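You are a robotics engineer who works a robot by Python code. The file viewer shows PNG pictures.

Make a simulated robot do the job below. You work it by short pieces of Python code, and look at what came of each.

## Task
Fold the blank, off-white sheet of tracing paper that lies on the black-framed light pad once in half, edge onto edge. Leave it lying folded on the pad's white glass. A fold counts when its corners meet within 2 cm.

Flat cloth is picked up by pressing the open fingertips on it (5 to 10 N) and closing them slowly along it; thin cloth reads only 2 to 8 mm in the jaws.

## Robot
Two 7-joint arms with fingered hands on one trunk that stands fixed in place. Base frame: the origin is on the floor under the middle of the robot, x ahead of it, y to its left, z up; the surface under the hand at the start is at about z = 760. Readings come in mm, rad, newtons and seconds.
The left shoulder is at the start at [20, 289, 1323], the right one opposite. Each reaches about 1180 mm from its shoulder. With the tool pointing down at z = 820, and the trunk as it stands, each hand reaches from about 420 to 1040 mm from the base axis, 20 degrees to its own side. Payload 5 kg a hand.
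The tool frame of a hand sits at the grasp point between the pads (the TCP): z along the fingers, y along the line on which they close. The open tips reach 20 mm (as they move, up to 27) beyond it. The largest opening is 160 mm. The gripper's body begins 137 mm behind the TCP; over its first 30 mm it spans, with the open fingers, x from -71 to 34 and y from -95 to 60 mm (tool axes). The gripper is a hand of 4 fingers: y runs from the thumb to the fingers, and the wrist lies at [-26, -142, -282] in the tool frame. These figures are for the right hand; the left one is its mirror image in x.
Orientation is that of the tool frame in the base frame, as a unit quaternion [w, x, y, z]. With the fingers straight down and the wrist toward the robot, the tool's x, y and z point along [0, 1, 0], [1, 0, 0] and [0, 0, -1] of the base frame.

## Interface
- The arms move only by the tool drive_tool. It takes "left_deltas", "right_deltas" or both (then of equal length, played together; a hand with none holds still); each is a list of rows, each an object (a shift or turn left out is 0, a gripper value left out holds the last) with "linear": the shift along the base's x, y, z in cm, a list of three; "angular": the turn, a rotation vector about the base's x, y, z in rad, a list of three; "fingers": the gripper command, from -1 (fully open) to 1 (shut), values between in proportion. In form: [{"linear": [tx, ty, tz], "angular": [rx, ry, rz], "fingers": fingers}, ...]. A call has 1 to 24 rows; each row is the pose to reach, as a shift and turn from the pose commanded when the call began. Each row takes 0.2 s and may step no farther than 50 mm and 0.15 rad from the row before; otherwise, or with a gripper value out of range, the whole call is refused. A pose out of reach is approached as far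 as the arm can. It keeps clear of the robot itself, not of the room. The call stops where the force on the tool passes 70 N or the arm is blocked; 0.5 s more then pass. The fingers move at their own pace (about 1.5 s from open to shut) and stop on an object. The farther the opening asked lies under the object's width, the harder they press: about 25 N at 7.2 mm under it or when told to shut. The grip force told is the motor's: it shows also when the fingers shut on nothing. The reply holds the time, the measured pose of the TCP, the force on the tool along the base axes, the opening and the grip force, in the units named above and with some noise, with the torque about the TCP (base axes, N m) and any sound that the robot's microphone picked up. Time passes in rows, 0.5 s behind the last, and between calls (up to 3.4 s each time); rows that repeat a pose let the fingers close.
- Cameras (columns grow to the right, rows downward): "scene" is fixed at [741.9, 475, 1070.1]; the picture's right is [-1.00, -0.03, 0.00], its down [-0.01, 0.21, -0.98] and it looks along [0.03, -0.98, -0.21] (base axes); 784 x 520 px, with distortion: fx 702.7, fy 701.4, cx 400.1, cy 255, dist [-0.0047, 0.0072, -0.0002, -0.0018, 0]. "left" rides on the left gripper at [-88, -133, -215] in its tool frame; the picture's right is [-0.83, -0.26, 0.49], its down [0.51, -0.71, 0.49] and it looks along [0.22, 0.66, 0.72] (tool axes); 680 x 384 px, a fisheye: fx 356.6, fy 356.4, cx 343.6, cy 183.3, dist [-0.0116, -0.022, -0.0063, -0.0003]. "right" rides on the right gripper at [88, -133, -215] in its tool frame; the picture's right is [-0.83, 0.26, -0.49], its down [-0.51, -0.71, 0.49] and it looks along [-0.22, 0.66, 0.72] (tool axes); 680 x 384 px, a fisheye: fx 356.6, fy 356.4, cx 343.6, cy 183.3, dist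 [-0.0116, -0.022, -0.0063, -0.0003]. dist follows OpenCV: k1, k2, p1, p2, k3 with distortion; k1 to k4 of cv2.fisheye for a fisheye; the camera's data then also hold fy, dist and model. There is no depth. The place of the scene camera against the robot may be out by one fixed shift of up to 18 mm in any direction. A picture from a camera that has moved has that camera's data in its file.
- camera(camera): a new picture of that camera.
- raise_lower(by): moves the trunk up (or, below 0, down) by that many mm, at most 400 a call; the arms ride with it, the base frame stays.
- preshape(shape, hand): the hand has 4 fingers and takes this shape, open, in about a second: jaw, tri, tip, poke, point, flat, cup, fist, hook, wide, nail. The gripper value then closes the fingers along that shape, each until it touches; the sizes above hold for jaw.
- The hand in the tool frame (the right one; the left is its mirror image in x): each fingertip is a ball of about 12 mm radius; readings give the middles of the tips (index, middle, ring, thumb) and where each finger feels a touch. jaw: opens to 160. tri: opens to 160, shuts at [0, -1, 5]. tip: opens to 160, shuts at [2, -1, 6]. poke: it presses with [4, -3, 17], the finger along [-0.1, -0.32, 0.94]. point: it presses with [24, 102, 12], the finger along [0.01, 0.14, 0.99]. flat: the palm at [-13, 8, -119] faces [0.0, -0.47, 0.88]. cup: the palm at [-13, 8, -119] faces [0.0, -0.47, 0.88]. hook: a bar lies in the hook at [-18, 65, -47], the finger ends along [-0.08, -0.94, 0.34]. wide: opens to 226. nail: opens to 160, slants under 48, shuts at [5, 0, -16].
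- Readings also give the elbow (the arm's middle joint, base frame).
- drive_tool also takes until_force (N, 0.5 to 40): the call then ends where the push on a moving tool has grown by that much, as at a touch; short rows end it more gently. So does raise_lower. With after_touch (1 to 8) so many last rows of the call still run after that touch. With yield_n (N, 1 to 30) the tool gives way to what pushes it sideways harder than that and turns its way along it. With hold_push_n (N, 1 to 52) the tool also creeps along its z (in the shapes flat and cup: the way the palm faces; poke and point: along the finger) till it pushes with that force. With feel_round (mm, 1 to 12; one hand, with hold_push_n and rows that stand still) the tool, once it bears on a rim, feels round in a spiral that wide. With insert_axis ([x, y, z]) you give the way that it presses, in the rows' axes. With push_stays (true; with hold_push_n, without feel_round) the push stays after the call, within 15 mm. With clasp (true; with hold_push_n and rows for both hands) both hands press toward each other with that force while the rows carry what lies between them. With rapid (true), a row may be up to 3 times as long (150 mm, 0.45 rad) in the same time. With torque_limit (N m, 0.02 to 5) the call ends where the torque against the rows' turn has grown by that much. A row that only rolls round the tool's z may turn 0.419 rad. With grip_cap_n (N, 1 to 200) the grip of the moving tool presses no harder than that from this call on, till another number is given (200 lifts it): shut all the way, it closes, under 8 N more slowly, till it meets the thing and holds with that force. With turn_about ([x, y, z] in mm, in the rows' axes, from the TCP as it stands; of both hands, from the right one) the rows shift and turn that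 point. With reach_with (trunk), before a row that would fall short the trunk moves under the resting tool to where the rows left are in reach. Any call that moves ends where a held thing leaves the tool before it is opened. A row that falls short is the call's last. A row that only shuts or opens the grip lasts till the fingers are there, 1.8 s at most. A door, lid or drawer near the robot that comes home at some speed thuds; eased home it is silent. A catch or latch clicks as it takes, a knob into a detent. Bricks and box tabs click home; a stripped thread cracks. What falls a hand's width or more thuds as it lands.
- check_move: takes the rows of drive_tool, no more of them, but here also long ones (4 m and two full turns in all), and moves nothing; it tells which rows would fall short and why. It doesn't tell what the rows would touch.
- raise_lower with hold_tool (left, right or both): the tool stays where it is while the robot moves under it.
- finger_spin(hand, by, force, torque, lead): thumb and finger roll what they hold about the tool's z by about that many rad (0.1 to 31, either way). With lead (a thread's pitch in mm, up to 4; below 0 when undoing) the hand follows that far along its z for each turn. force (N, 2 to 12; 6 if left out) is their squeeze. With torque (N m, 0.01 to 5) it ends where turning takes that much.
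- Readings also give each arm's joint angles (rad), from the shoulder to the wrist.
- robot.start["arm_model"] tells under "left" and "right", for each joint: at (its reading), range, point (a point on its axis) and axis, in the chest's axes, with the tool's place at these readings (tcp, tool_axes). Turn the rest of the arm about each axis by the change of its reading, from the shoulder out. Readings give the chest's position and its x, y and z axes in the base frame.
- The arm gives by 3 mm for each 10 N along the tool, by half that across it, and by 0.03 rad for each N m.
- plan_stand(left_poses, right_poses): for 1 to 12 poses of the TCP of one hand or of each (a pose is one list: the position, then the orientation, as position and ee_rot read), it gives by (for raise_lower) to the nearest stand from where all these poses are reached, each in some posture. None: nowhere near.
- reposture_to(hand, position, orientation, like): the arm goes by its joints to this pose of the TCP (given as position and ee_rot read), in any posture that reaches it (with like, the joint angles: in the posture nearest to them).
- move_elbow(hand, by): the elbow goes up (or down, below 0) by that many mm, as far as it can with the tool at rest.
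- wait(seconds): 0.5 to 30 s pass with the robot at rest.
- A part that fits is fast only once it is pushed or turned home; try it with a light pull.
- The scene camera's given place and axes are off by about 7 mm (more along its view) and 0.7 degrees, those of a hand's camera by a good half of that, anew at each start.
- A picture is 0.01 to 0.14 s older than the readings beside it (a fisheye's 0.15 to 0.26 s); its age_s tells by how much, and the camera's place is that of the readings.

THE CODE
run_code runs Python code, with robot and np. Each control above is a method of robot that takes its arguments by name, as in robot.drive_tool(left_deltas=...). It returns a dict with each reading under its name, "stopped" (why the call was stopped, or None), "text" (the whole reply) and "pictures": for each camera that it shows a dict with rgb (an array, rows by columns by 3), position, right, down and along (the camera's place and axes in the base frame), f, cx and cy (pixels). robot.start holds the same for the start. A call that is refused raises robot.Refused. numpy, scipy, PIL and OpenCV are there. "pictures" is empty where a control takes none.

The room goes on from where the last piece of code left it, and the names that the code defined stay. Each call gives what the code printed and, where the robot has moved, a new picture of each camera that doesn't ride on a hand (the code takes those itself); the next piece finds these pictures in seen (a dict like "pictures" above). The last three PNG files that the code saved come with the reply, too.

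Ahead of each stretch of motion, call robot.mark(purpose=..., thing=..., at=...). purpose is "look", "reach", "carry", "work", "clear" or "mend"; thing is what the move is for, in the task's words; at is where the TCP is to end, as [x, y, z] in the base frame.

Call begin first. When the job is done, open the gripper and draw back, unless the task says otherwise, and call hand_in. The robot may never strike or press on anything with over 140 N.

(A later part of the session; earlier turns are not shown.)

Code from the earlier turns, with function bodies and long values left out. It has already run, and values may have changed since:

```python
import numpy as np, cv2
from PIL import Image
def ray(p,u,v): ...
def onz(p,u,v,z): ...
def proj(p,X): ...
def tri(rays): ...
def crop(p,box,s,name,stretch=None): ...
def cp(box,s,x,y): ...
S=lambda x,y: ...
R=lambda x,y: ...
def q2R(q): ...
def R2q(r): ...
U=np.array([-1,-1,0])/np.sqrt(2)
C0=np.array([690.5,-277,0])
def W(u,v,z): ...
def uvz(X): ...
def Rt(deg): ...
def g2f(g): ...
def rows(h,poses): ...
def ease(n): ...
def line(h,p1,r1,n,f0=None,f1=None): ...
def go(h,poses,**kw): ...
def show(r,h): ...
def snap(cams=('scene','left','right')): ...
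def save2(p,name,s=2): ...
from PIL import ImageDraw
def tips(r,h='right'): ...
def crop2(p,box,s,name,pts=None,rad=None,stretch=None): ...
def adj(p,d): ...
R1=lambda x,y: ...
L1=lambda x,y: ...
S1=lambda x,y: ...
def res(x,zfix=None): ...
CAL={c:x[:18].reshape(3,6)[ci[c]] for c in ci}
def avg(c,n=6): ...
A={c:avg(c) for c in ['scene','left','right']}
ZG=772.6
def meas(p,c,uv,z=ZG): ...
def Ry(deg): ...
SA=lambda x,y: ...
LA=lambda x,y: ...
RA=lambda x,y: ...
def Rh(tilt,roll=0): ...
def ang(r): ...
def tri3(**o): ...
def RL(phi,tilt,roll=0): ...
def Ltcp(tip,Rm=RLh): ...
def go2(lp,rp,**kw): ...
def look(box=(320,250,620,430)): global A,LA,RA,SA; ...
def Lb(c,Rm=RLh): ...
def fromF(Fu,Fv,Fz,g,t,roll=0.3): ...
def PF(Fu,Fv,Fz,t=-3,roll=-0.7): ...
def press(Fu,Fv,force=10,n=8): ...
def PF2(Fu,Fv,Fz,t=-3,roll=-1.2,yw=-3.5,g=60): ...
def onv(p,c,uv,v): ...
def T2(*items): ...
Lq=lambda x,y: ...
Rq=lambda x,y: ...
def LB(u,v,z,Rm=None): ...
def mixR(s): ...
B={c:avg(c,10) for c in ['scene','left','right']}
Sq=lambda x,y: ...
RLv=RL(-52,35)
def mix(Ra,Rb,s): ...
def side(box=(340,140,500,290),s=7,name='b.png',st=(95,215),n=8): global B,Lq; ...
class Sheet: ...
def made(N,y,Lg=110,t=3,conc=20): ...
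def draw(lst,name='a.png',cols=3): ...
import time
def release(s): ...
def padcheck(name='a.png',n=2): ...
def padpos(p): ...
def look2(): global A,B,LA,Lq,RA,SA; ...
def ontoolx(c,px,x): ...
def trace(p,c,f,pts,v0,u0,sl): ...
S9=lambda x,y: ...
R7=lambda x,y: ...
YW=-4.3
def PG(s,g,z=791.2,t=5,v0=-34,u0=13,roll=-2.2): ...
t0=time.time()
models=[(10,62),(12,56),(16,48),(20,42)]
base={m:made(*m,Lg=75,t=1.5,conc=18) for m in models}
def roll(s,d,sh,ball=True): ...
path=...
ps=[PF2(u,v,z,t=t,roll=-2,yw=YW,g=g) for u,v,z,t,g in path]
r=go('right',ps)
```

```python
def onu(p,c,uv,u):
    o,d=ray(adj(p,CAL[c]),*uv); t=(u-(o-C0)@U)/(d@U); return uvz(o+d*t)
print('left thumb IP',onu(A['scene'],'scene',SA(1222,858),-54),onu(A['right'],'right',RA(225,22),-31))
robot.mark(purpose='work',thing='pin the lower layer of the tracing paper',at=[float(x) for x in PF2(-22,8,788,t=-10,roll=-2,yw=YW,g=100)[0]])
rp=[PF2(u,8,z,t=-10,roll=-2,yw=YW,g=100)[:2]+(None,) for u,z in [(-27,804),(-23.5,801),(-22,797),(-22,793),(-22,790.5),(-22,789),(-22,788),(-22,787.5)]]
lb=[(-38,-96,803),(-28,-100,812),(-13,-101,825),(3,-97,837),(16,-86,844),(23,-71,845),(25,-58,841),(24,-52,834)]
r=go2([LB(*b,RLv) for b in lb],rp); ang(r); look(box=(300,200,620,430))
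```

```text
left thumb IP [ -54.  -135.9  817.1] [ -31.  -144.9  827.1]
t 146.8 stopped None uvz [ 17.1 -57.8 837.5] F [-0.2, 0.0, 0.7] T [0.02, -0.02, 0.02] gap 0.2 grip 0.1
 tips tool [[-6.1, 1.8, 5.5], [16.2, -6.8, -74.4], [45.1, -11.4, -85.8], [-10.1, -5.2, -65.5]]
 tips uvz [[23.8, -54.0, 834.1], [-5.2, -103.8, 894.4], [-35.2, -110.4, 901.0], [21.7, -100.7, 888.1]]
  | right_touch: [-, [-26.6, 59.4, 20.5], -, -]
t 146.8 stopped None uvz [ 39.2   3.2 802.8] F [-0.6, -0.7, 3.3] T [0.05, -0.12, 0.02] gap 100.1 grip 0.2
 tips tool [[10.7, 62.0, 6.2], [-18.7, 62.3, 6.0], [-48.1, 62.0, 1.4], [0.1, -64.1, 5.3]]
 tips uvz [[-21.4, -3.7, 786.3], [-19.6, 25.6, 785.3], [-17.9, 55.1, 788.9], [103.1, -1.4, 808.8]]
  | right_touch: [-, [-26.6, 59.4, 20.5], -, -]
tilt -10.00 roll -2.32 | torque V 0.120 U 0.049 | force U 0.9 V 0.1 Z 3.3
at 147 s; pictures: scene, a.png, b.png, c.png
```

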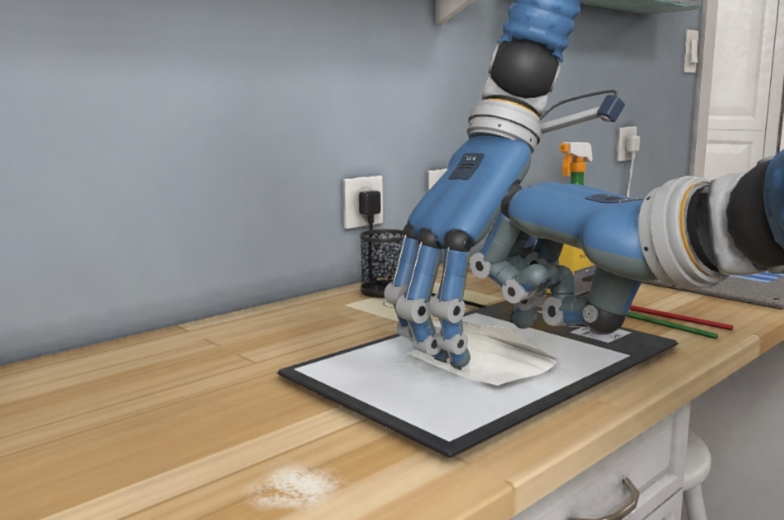

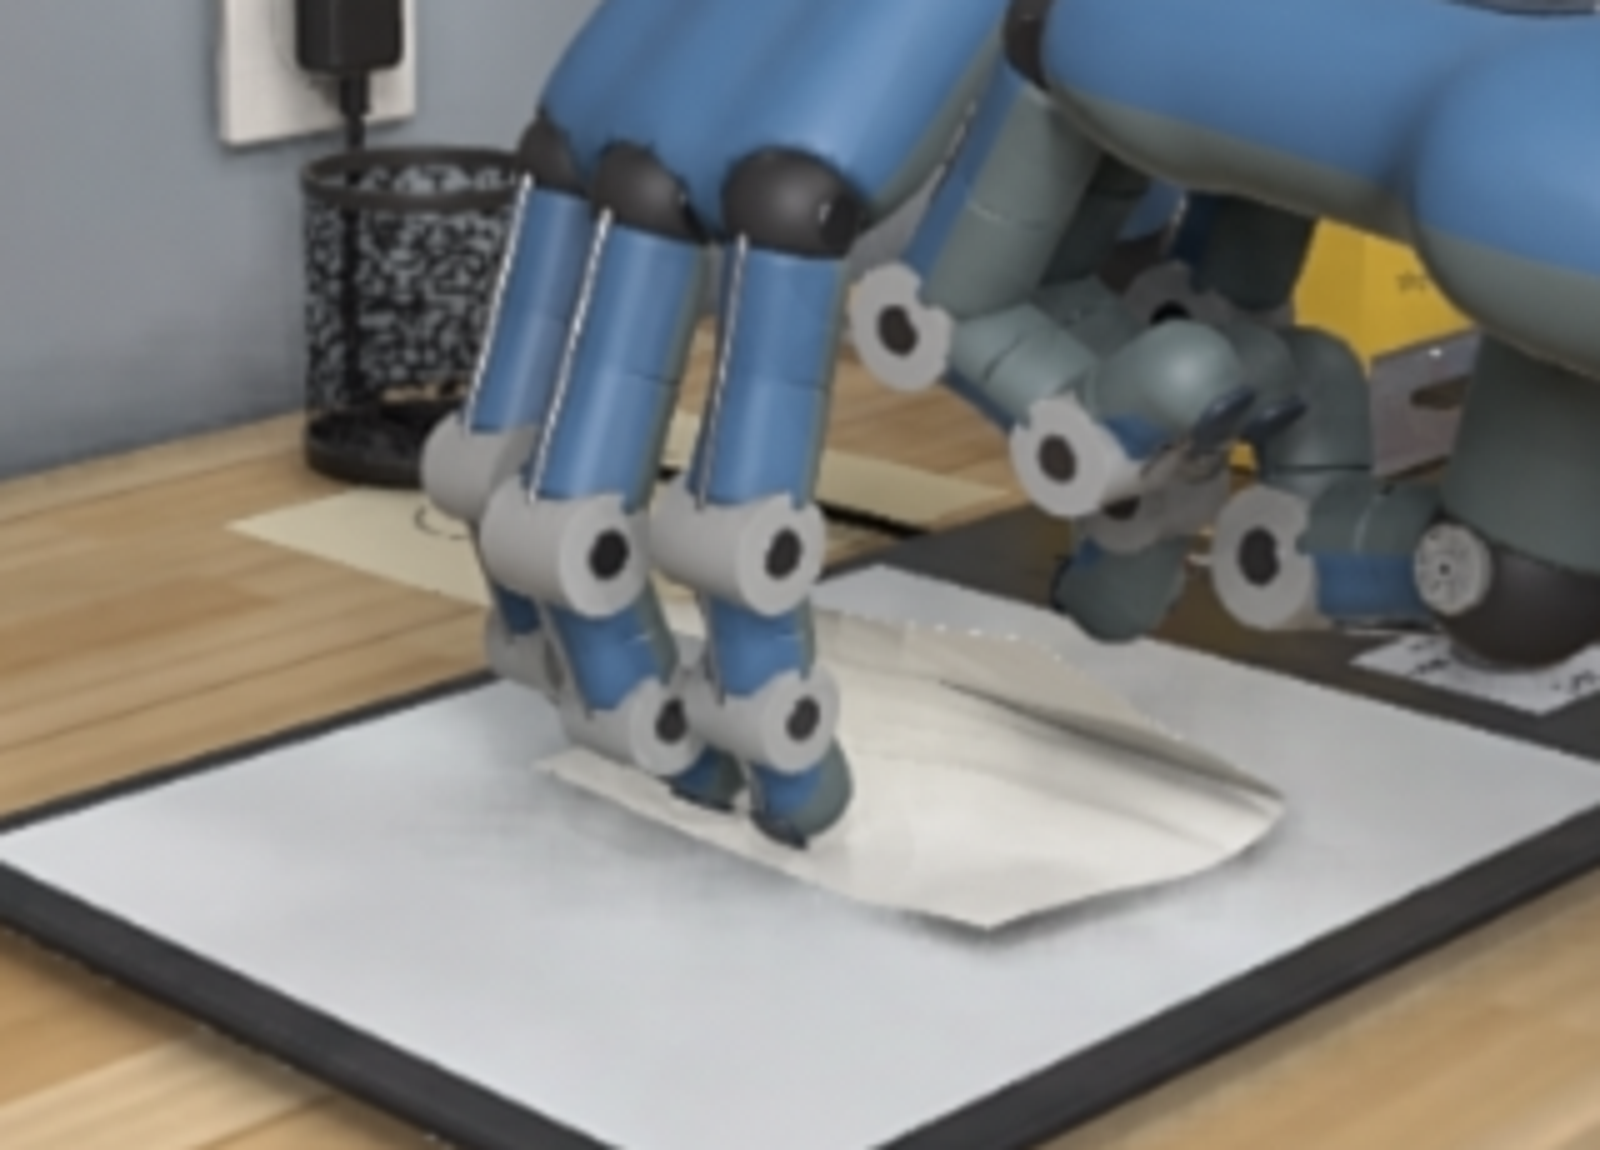

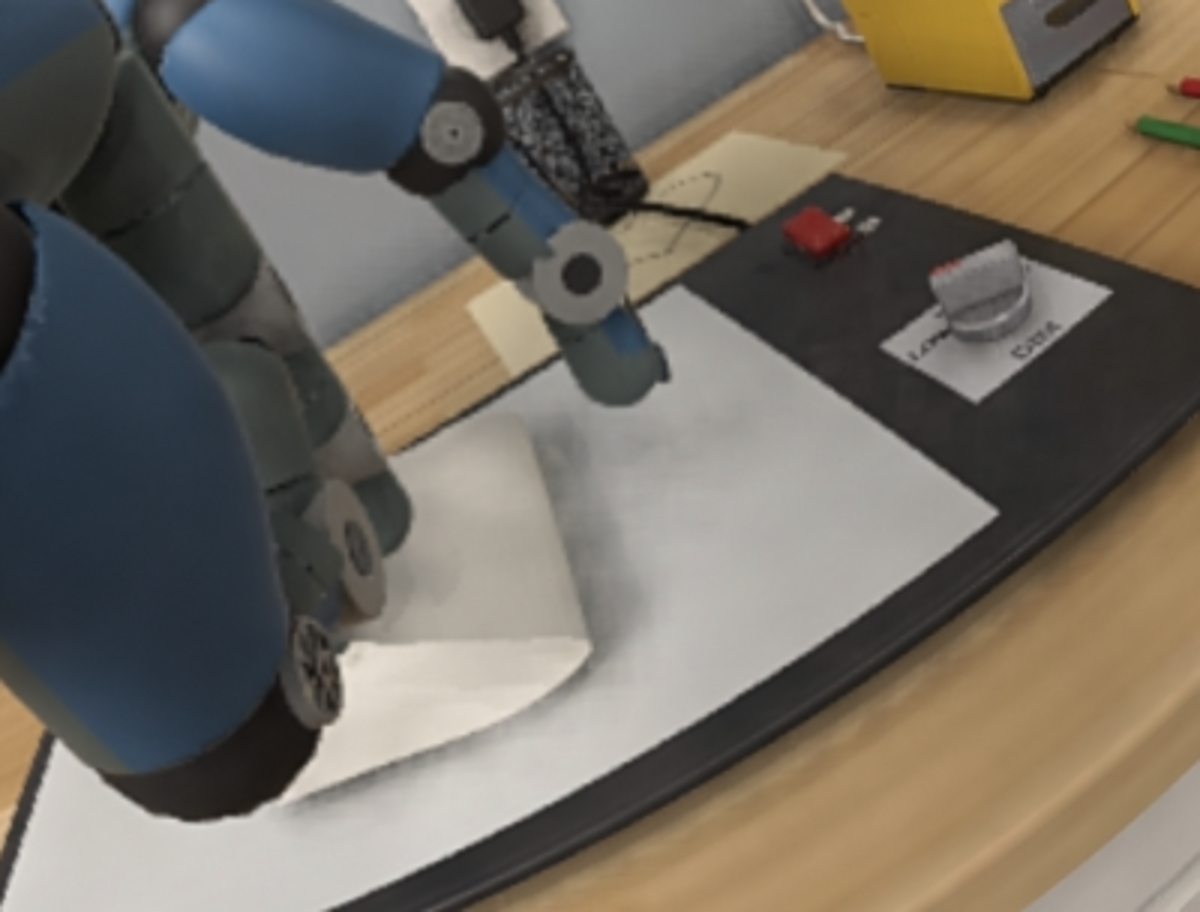

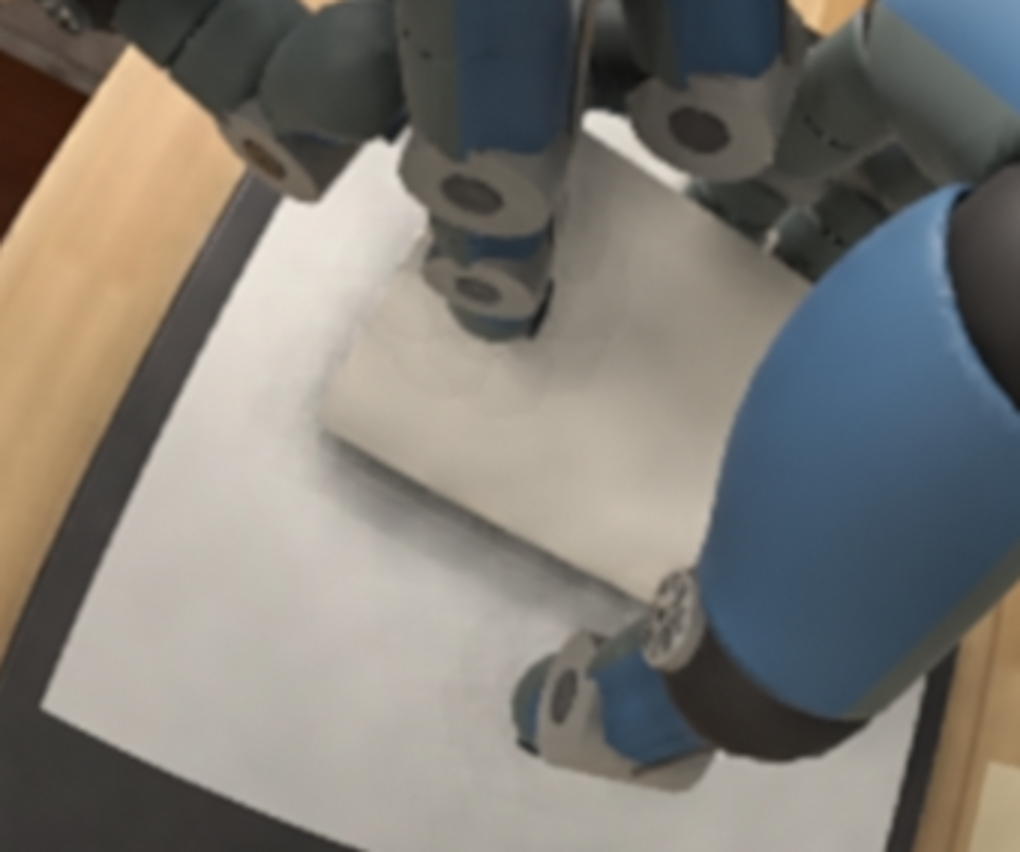

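```python
robot.mark(purpose='work',thing='roll the fold of the tracing paper to set it, near half',at=[float(x) for x in LB(40,-52,786,RLv)[0]])
lb=[(23,-51,825),(20,-50,814),(17,-49.5,804),(15,-49,795),(14,-49,789),(14,-49,786.3),(16,-49.2,785.7),(19.5,-49.4,785.7),(23,-49.7,785.7),(27,-50,785.7),(27,-50,785.7)]
r=go('left',[LB(*b,RLv) for b in lb]); show(r,'right')
def look3(bs=(390,290,590,410),bl=(300,200,480,370),br=(215,130,395,330)):
    global A,B,SA,LA,RA,Lq
    A=B={c:avg(c,6) for c in ['scene','left','right']}
    crop2(A['scene'],bs,8,'a.png',stretch=(60,240)); SA=lambda x,y:cp(bs,8,x,y)
    crop2(A['left'],bl,6,'b.png',stretch=(60,235)); LA=Lq=lambda x,y:cp(bl,6,x,y)
    crop2(A['right'],br,6,'c.png',stretch=(70,230)); RA=lambda x,y:cp(br,6,x,y)
look3(bl=(310,160,490,330))
```

```text
t 149.4 stopped None uvz [ 20.2 -55.  788.9] F [-0.9, 0.4, 0.1] T [-0.01, 0.01, 0.01] gap 0.2 grip 0.1
 tips tool [[-6.1, 1.8, 5.5], [16.2, -6.8, -74.4], [45.1, -11.4, -85.8], [-10.1, -5.2, -65.5]]
 tips uvz [[26.9, -51.2, 785.5], [-2.1, -100.9, 845.8], [-32.1, -107.6, 852.4], [24.8, -97.8, 839.5]]
  | right_touch: [-, [-27.3, 60.3, 20.6], -, -]
t 149.4 stopped None uvz [ 40.    3.7 804.2] F [-2.4, -0.7, 5.9] T [0.08, -0.24, 0.02] gap 100.3 grip 0.0
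 tips tool [[10.7, 62.0, 6.2], [-18.7, 62.3, 6.0], [-48.1, 62.0, 1.4], [0.1, -64.1, 5.3]]
 tips uvz [[-20.7, -3.0, 787.7], [-18.8, 26.3, 786.8], [-17.1, 55.8, 790.4], [103.8, -0.9, 810.1]]
  | right_touch: [-, [-27.3, 60.3, 20.6], -, -]
at 149 s; pictures: scene, a.png, b.png, c.png
```

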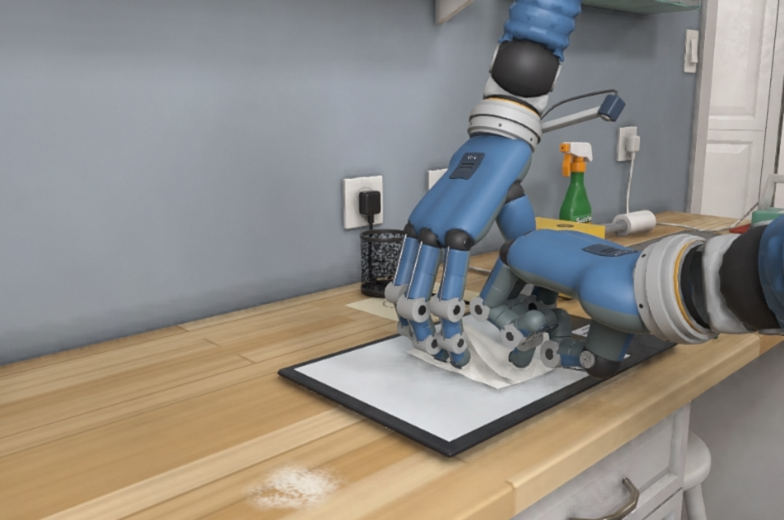

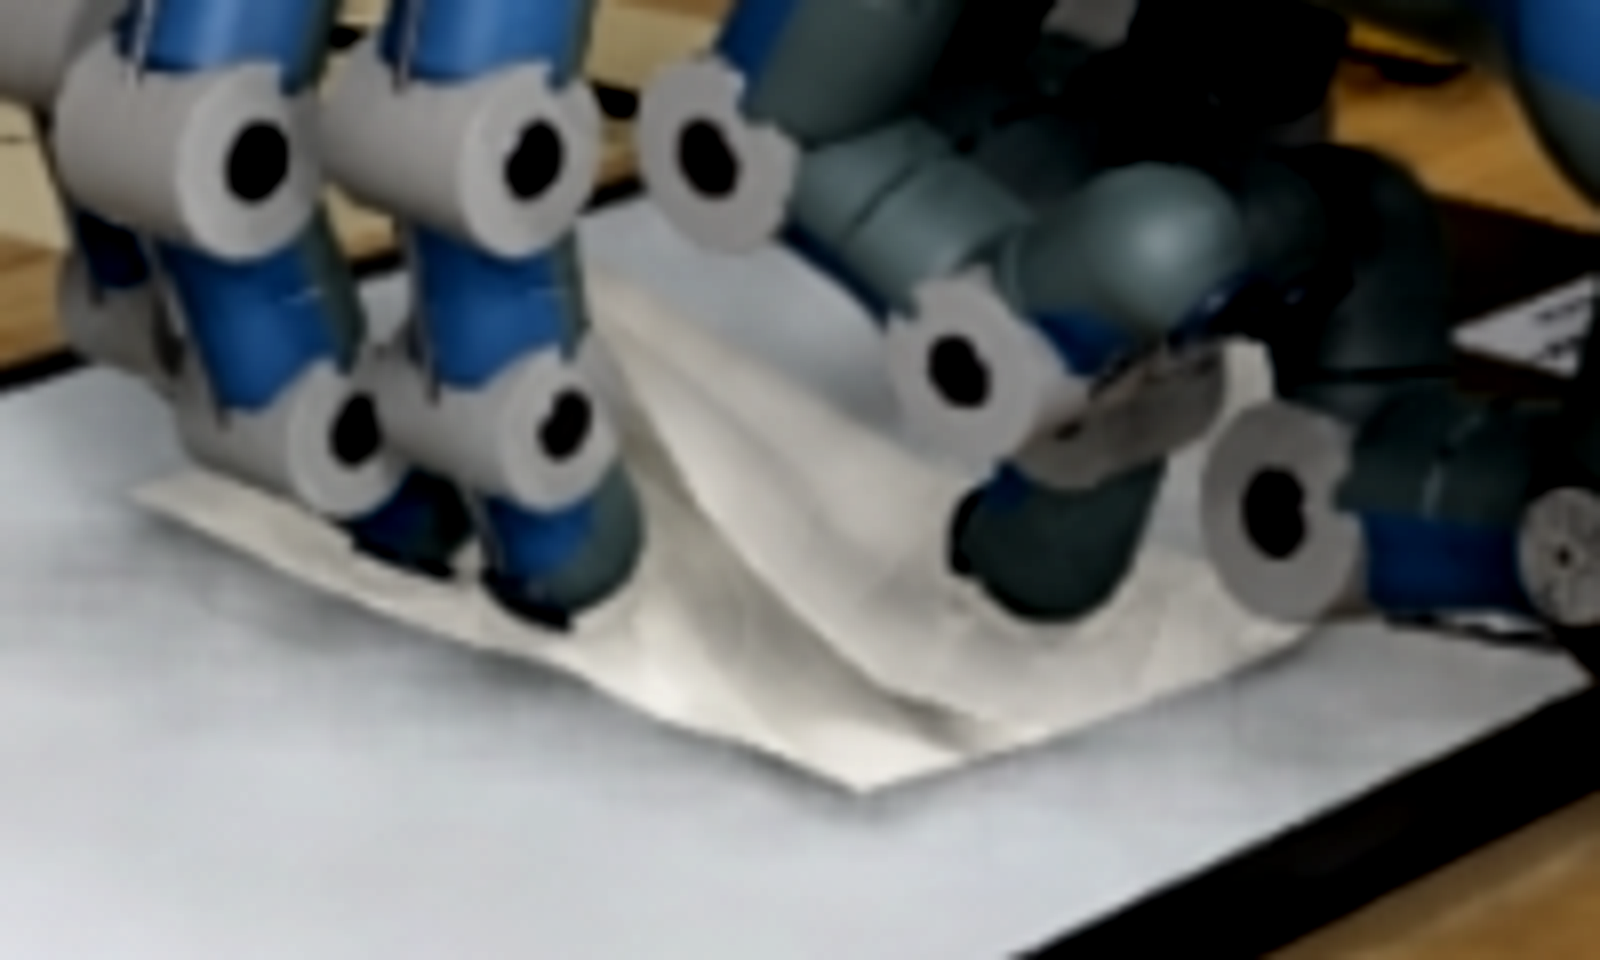

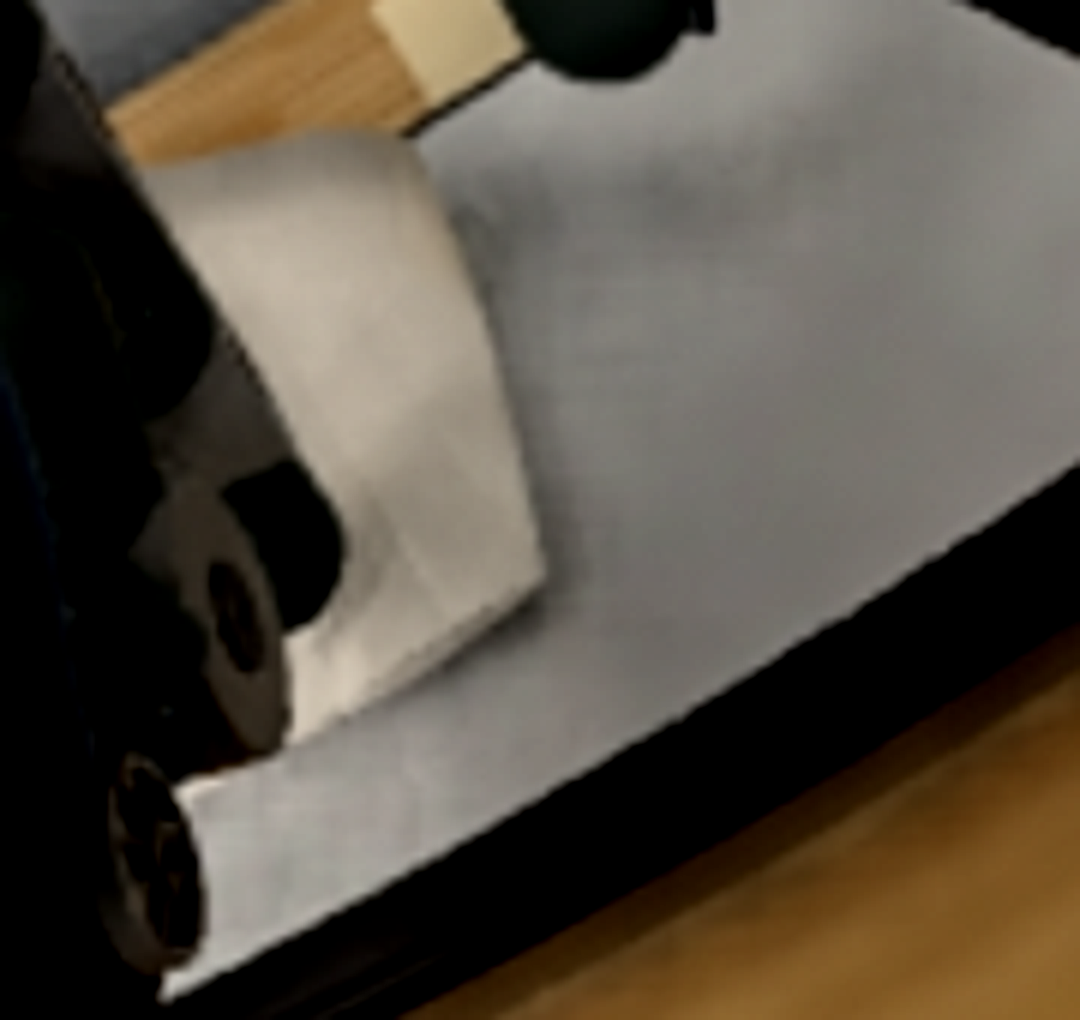

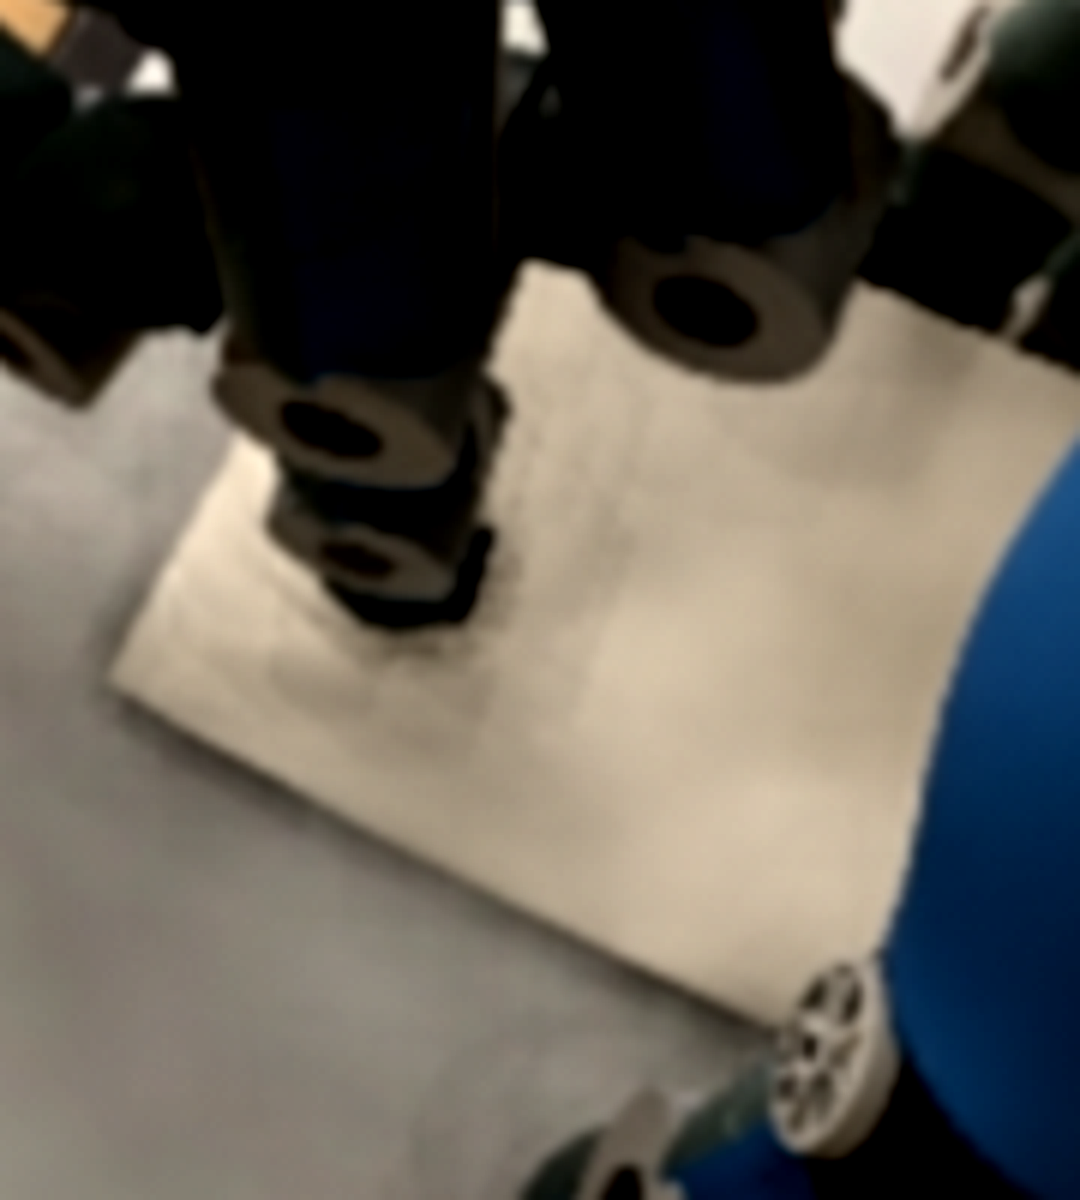

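```python
print('apex near',tri3(left=(543,578),right=(110,680)))
print('bottom near corner',[uvz(meas(A['scene'],'scene',SA(862,795),z)) for z in (ZG,ZG+3)])
print('top near corner',[uvz(meas(A['scene'],'scene',SA(975,748),z)) for z in (ZG+1,ZG+4)])
print('bottom far corner',[uvz(meas(A['scene'],'scene',SA(130,492),z)) for z in (ZG+2,ZG+5)])
for p in [(110,680),(300,795),(500,895),(770,1030)]:
    print([uvz(meas(A['right'],'right',RA(*p),z)).round(0).tolist() for z in (ZG+4,ZG+9)])
crop2(A['left'],(345,225,425,295),14,'b.png',stretch=(110,215))
crop2(A['scene'],(470,345,570,395),14,'a.png',stretch=(130,240))
```

```text
apex near (array([ 58.5, -78. , 777.3]), [2.3, 2.3])
bottom near corner [array([-34.9, -66.9, 772.6]), array([-40.5, -71.2, 775.6])]
top near corner [array([-14. , -69.1, 773.6]), array([-19.8, -73.4, 776.6])]
bottom far corner [array([-26.9,  77. , 774.6]), array([-32.6,  71.2, 777.6])]
[[56.0, -78.0, 777.0], [57.0, -78.0, 782.0]]
[[60.0, -50.0, 777.0], [61.0, -50.0, 782.0]]
[[62.0, -20.0, 777.0], [63.0, -22.0, 782.0]]
[[66.0, 21.0, 777.0], [67.0, 19.0, 782.0]]
at 149 s; pictures: b.png, a.png
```

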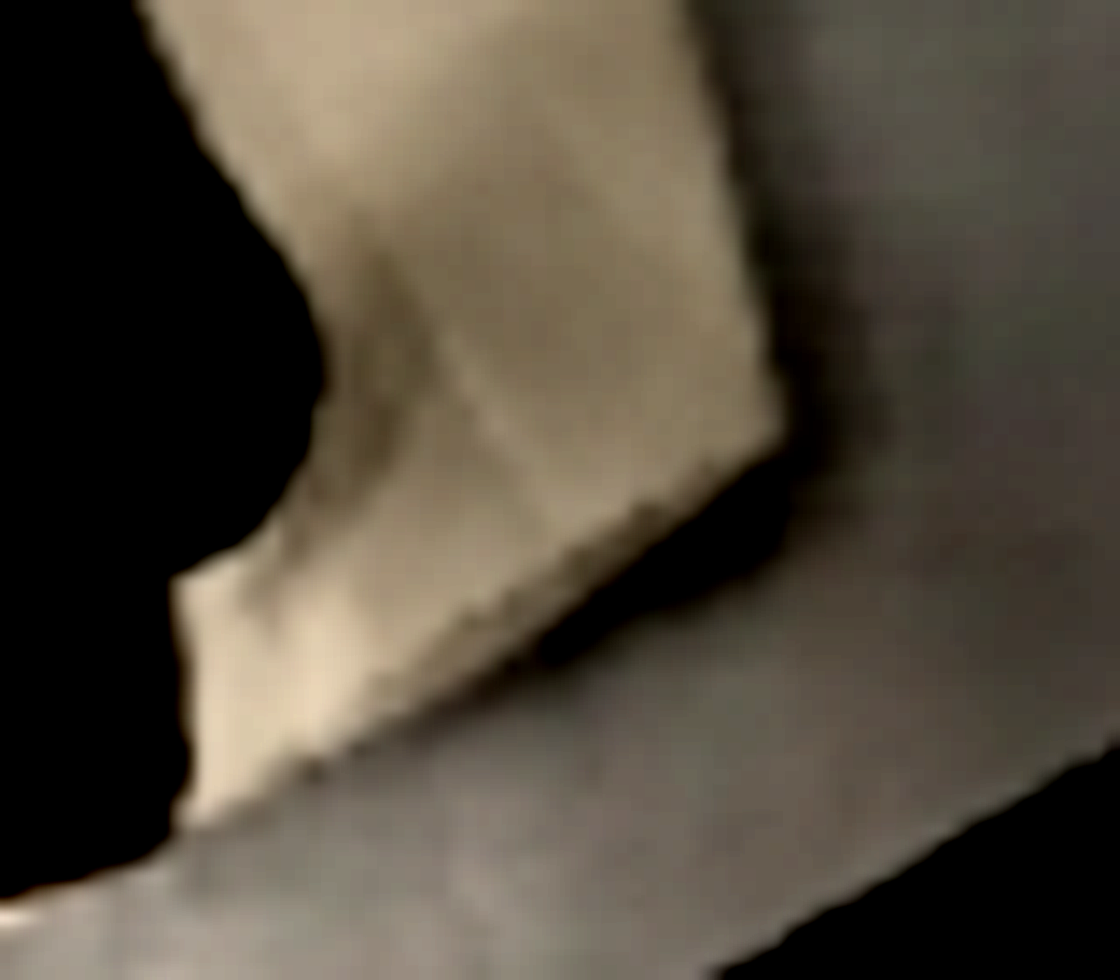

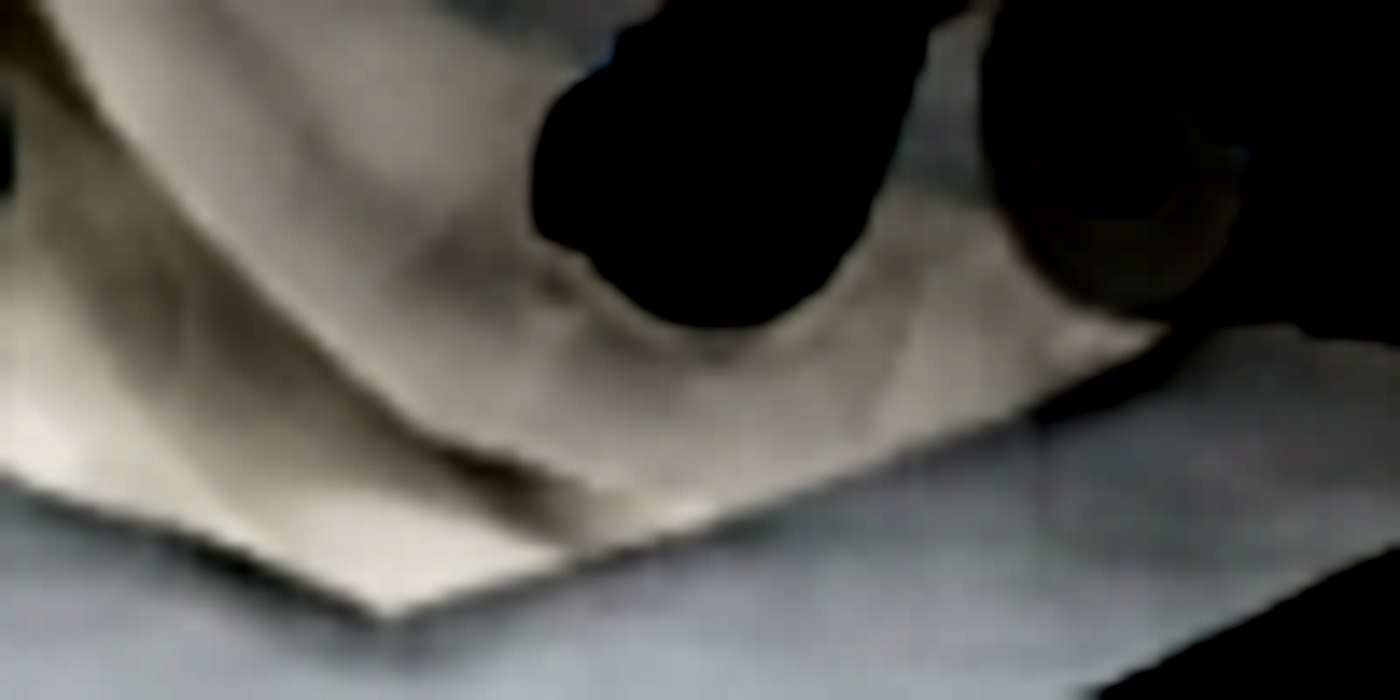

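```python
def along(c,px,zs):
    return np.array([meas(A[c],c,px,z) for z in zs])
im=Image.fromarray(A['scene']['rgb']).crop((390,290,590,410)).resize((1600,960),Image.BICUBIC); d=ImageDraw.Draw(im)
for px,col in [((530,262),'red'),((590,272),'blue'),((870,283),'green')]:
    zs=np.arange(773,835,10.); X=along('right',RA(*px),zs); print(px,uvz(X).round(0).tolist())
    for P,z in zip(X,zs):
        u_,v_=proj(adj(A['scene'],CAL['scene']),P)[0]; x=(u_-390+.5)*8; y=(v_-290+.5)*8
        d.ellipse([x-3,y-3,x+3,y+3],fill=col); d.text((x+5,y-5),str(int(z-773)),fill=col)
im.save('a.png')
crop2(A['right'],(260,130,400,220),9,'c.png',stretch=(0,230))
crop2(A['left'],(180,150,420,384),5,'b.png',stretch=(0,230))
```

```text
(530, 262) [[-29.0, -47.0, 773.0], [-23.0, -48.0, 783.0], [-17.0, -49.0, 793.0], [-11.0, -50.0, 803.0], [-6.0, -52.0, 813.0], [0.0, -53.0, 823.0], [6.0, -54.0, 833.0]]
(590, 272) [[-32.0, -38.0, 773.0], [-26.0, -39.0, 783.0], [-20.0, -41.0, 793.0], [-14.0, -42.0, 803.0], [-8.0, -44.0, 813.0], [-2.0, -46.0, 823.0], [4.0, -47.0, 833.0]]
(870, 283) [[-52.0, 5.0, 773.0], [-46.0, 2.0, 783.0], [-39.0, -2.0, 793.0], [-32.0, -5.0, 803.0], [-25.0, -8.0, 813.0], [-19.0, -11.0, 823.0], [-12.0, -14.0, 833.0]]
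at 149 s; pictures: a.png, c.png, b.png
```

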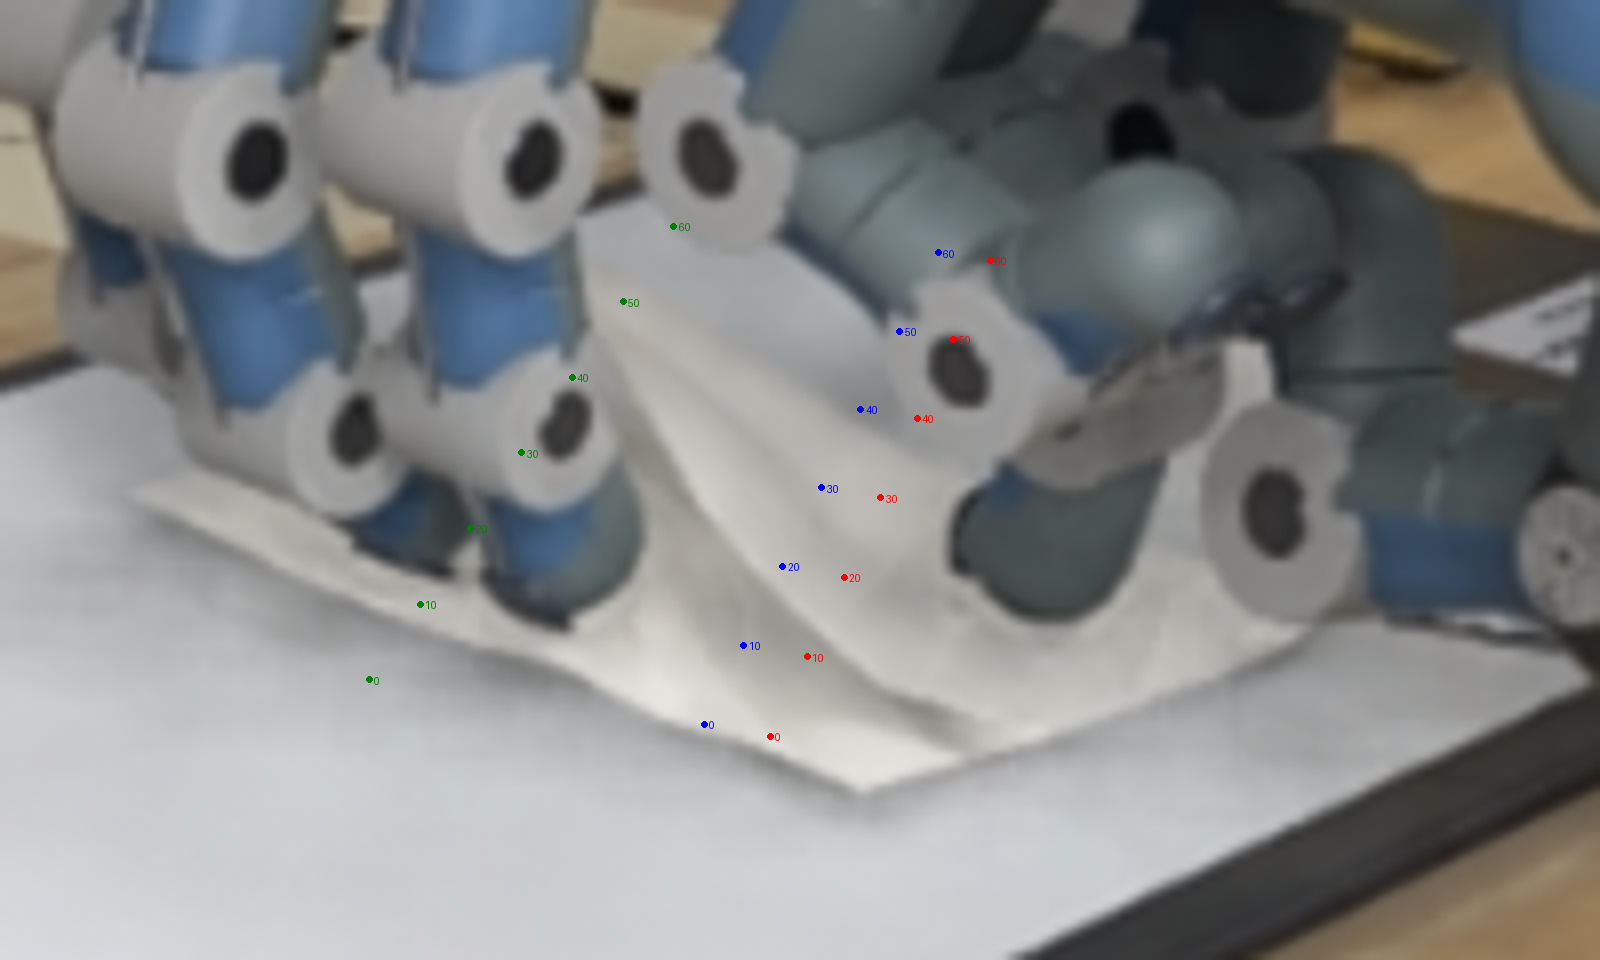

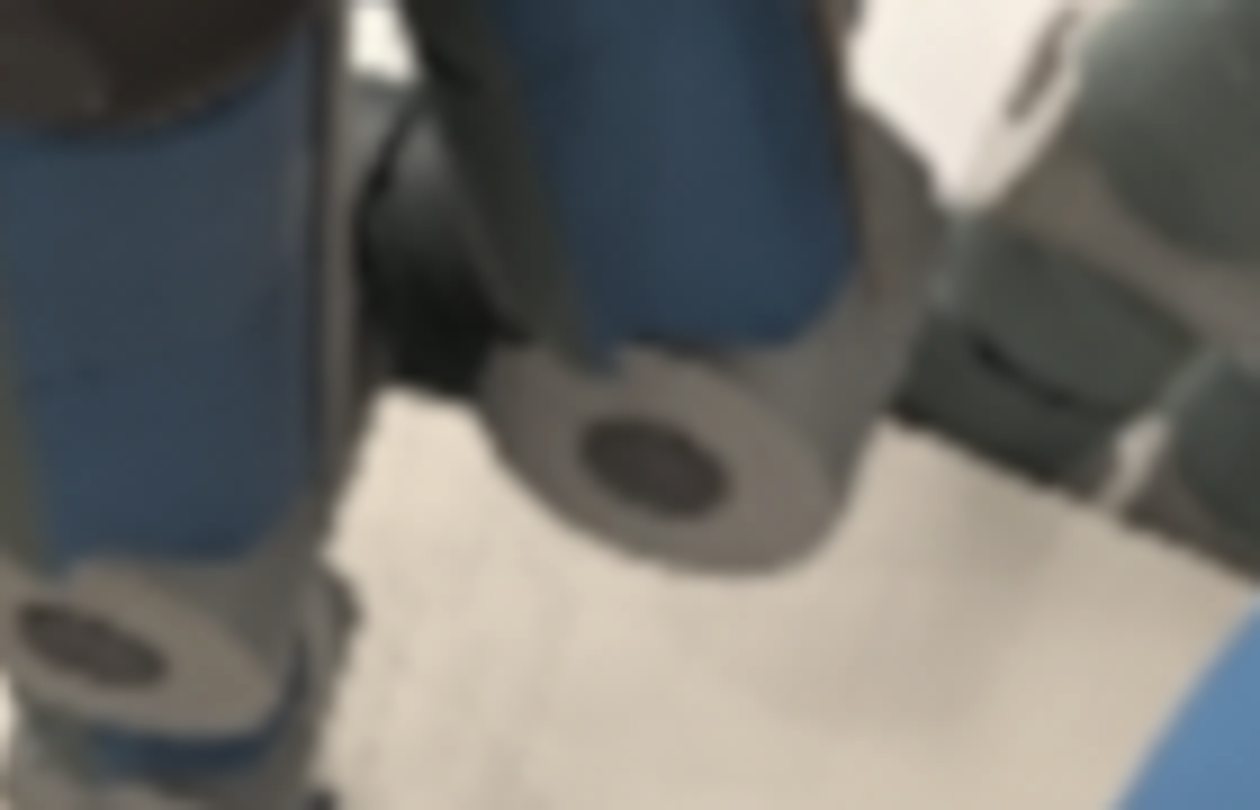

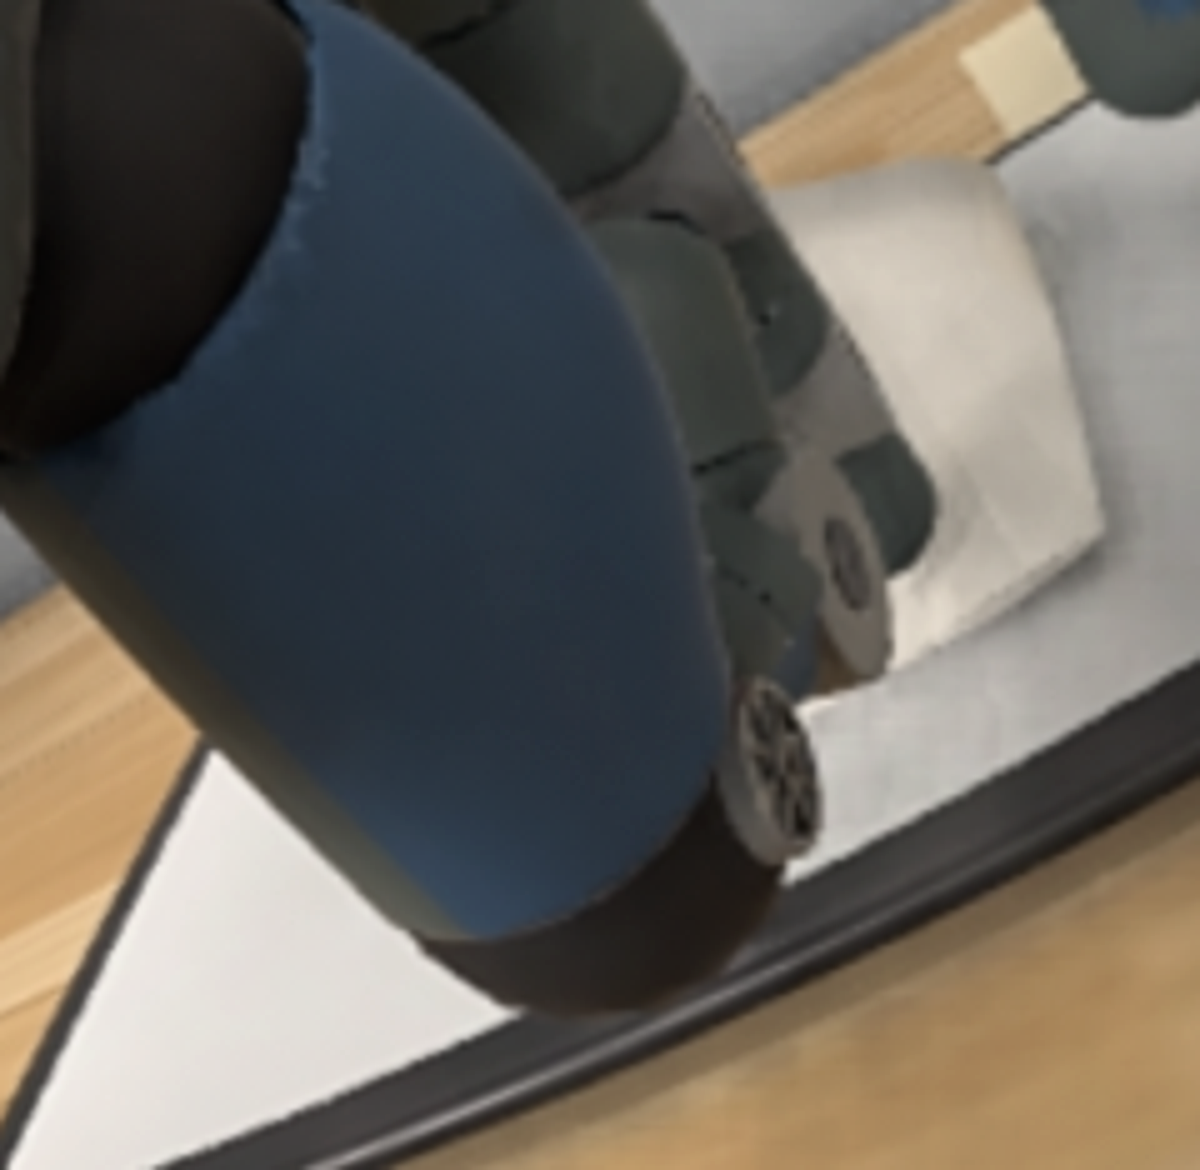

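```python
lb=[(22,-49.5,787),(16,-49,787),(13.5,-49,786),(13.5,-49,784),(14,-49,783.3),(16.5,-49.2,783.3),(20,-49.4,783.3),(23.5,-49.7,783.3),(27,-50,783.3),(27,-50,783.3),(27,-50,783.3)]
r=go('left',[LB(*b,RLv) for b in lb]); show(r,'right')
look3(bl=(310,160,490,330))
```

```text
t 151.8 stopped None uvz [ 20.2 -56.2 786.5] F [0.7, 1.5, 2.4] T [-0.02, -0.04, 0.0] gap 0.2 grip 0.1
 tips tool [[-4.6, 0.9, 4.6], [16.2, -6.8, -74.4], [45.1, -11.4, -85.8], [-10.1, -5.2, -65.5]]
 tips uvz [[25.1, -53.4, 783.3], [-2.0, -102.2, 843.4], [-32.0, -108.9, 850.0], [24.9, -99.1, 837.1]]
  | left_mean force: [0.26, 1.4, 1.75]
  | right_mean force: [-2.52, -1.19, 4.68]
  | right_touch: [-, [-27.0, 61.3, 19.6], -, -]
t 151.8 stopped None uvz [ 40.2   3.9 804.1] F [-1.7, -1.4, 4.4] T [0.06, -0.21, 0.01] gap 100.9 grip 0.0
 tips tool [[10.7, 62.0, 6.2], [-19.2, 63.2, 5.3], [-48.1, 62.0, 1.4], [0.1, -64.1, 5.3]]
 tips uvz [[-20.4, -2.9, 787.6], [-19.5, 27.1, 787.3], [-16.8, 56.0, 790.3], [104.1, -0.8, 810.0]]
  | left_mean force: [0.26, 1.4, 1.75]
  | right_mean force: [-2.52, -1.19, 4.68]
  | right_touch: [-, [-27.0, 61.3, 19.6], -, -]
at 152 s; pictures: scene, a.png, b.png, c.png
```

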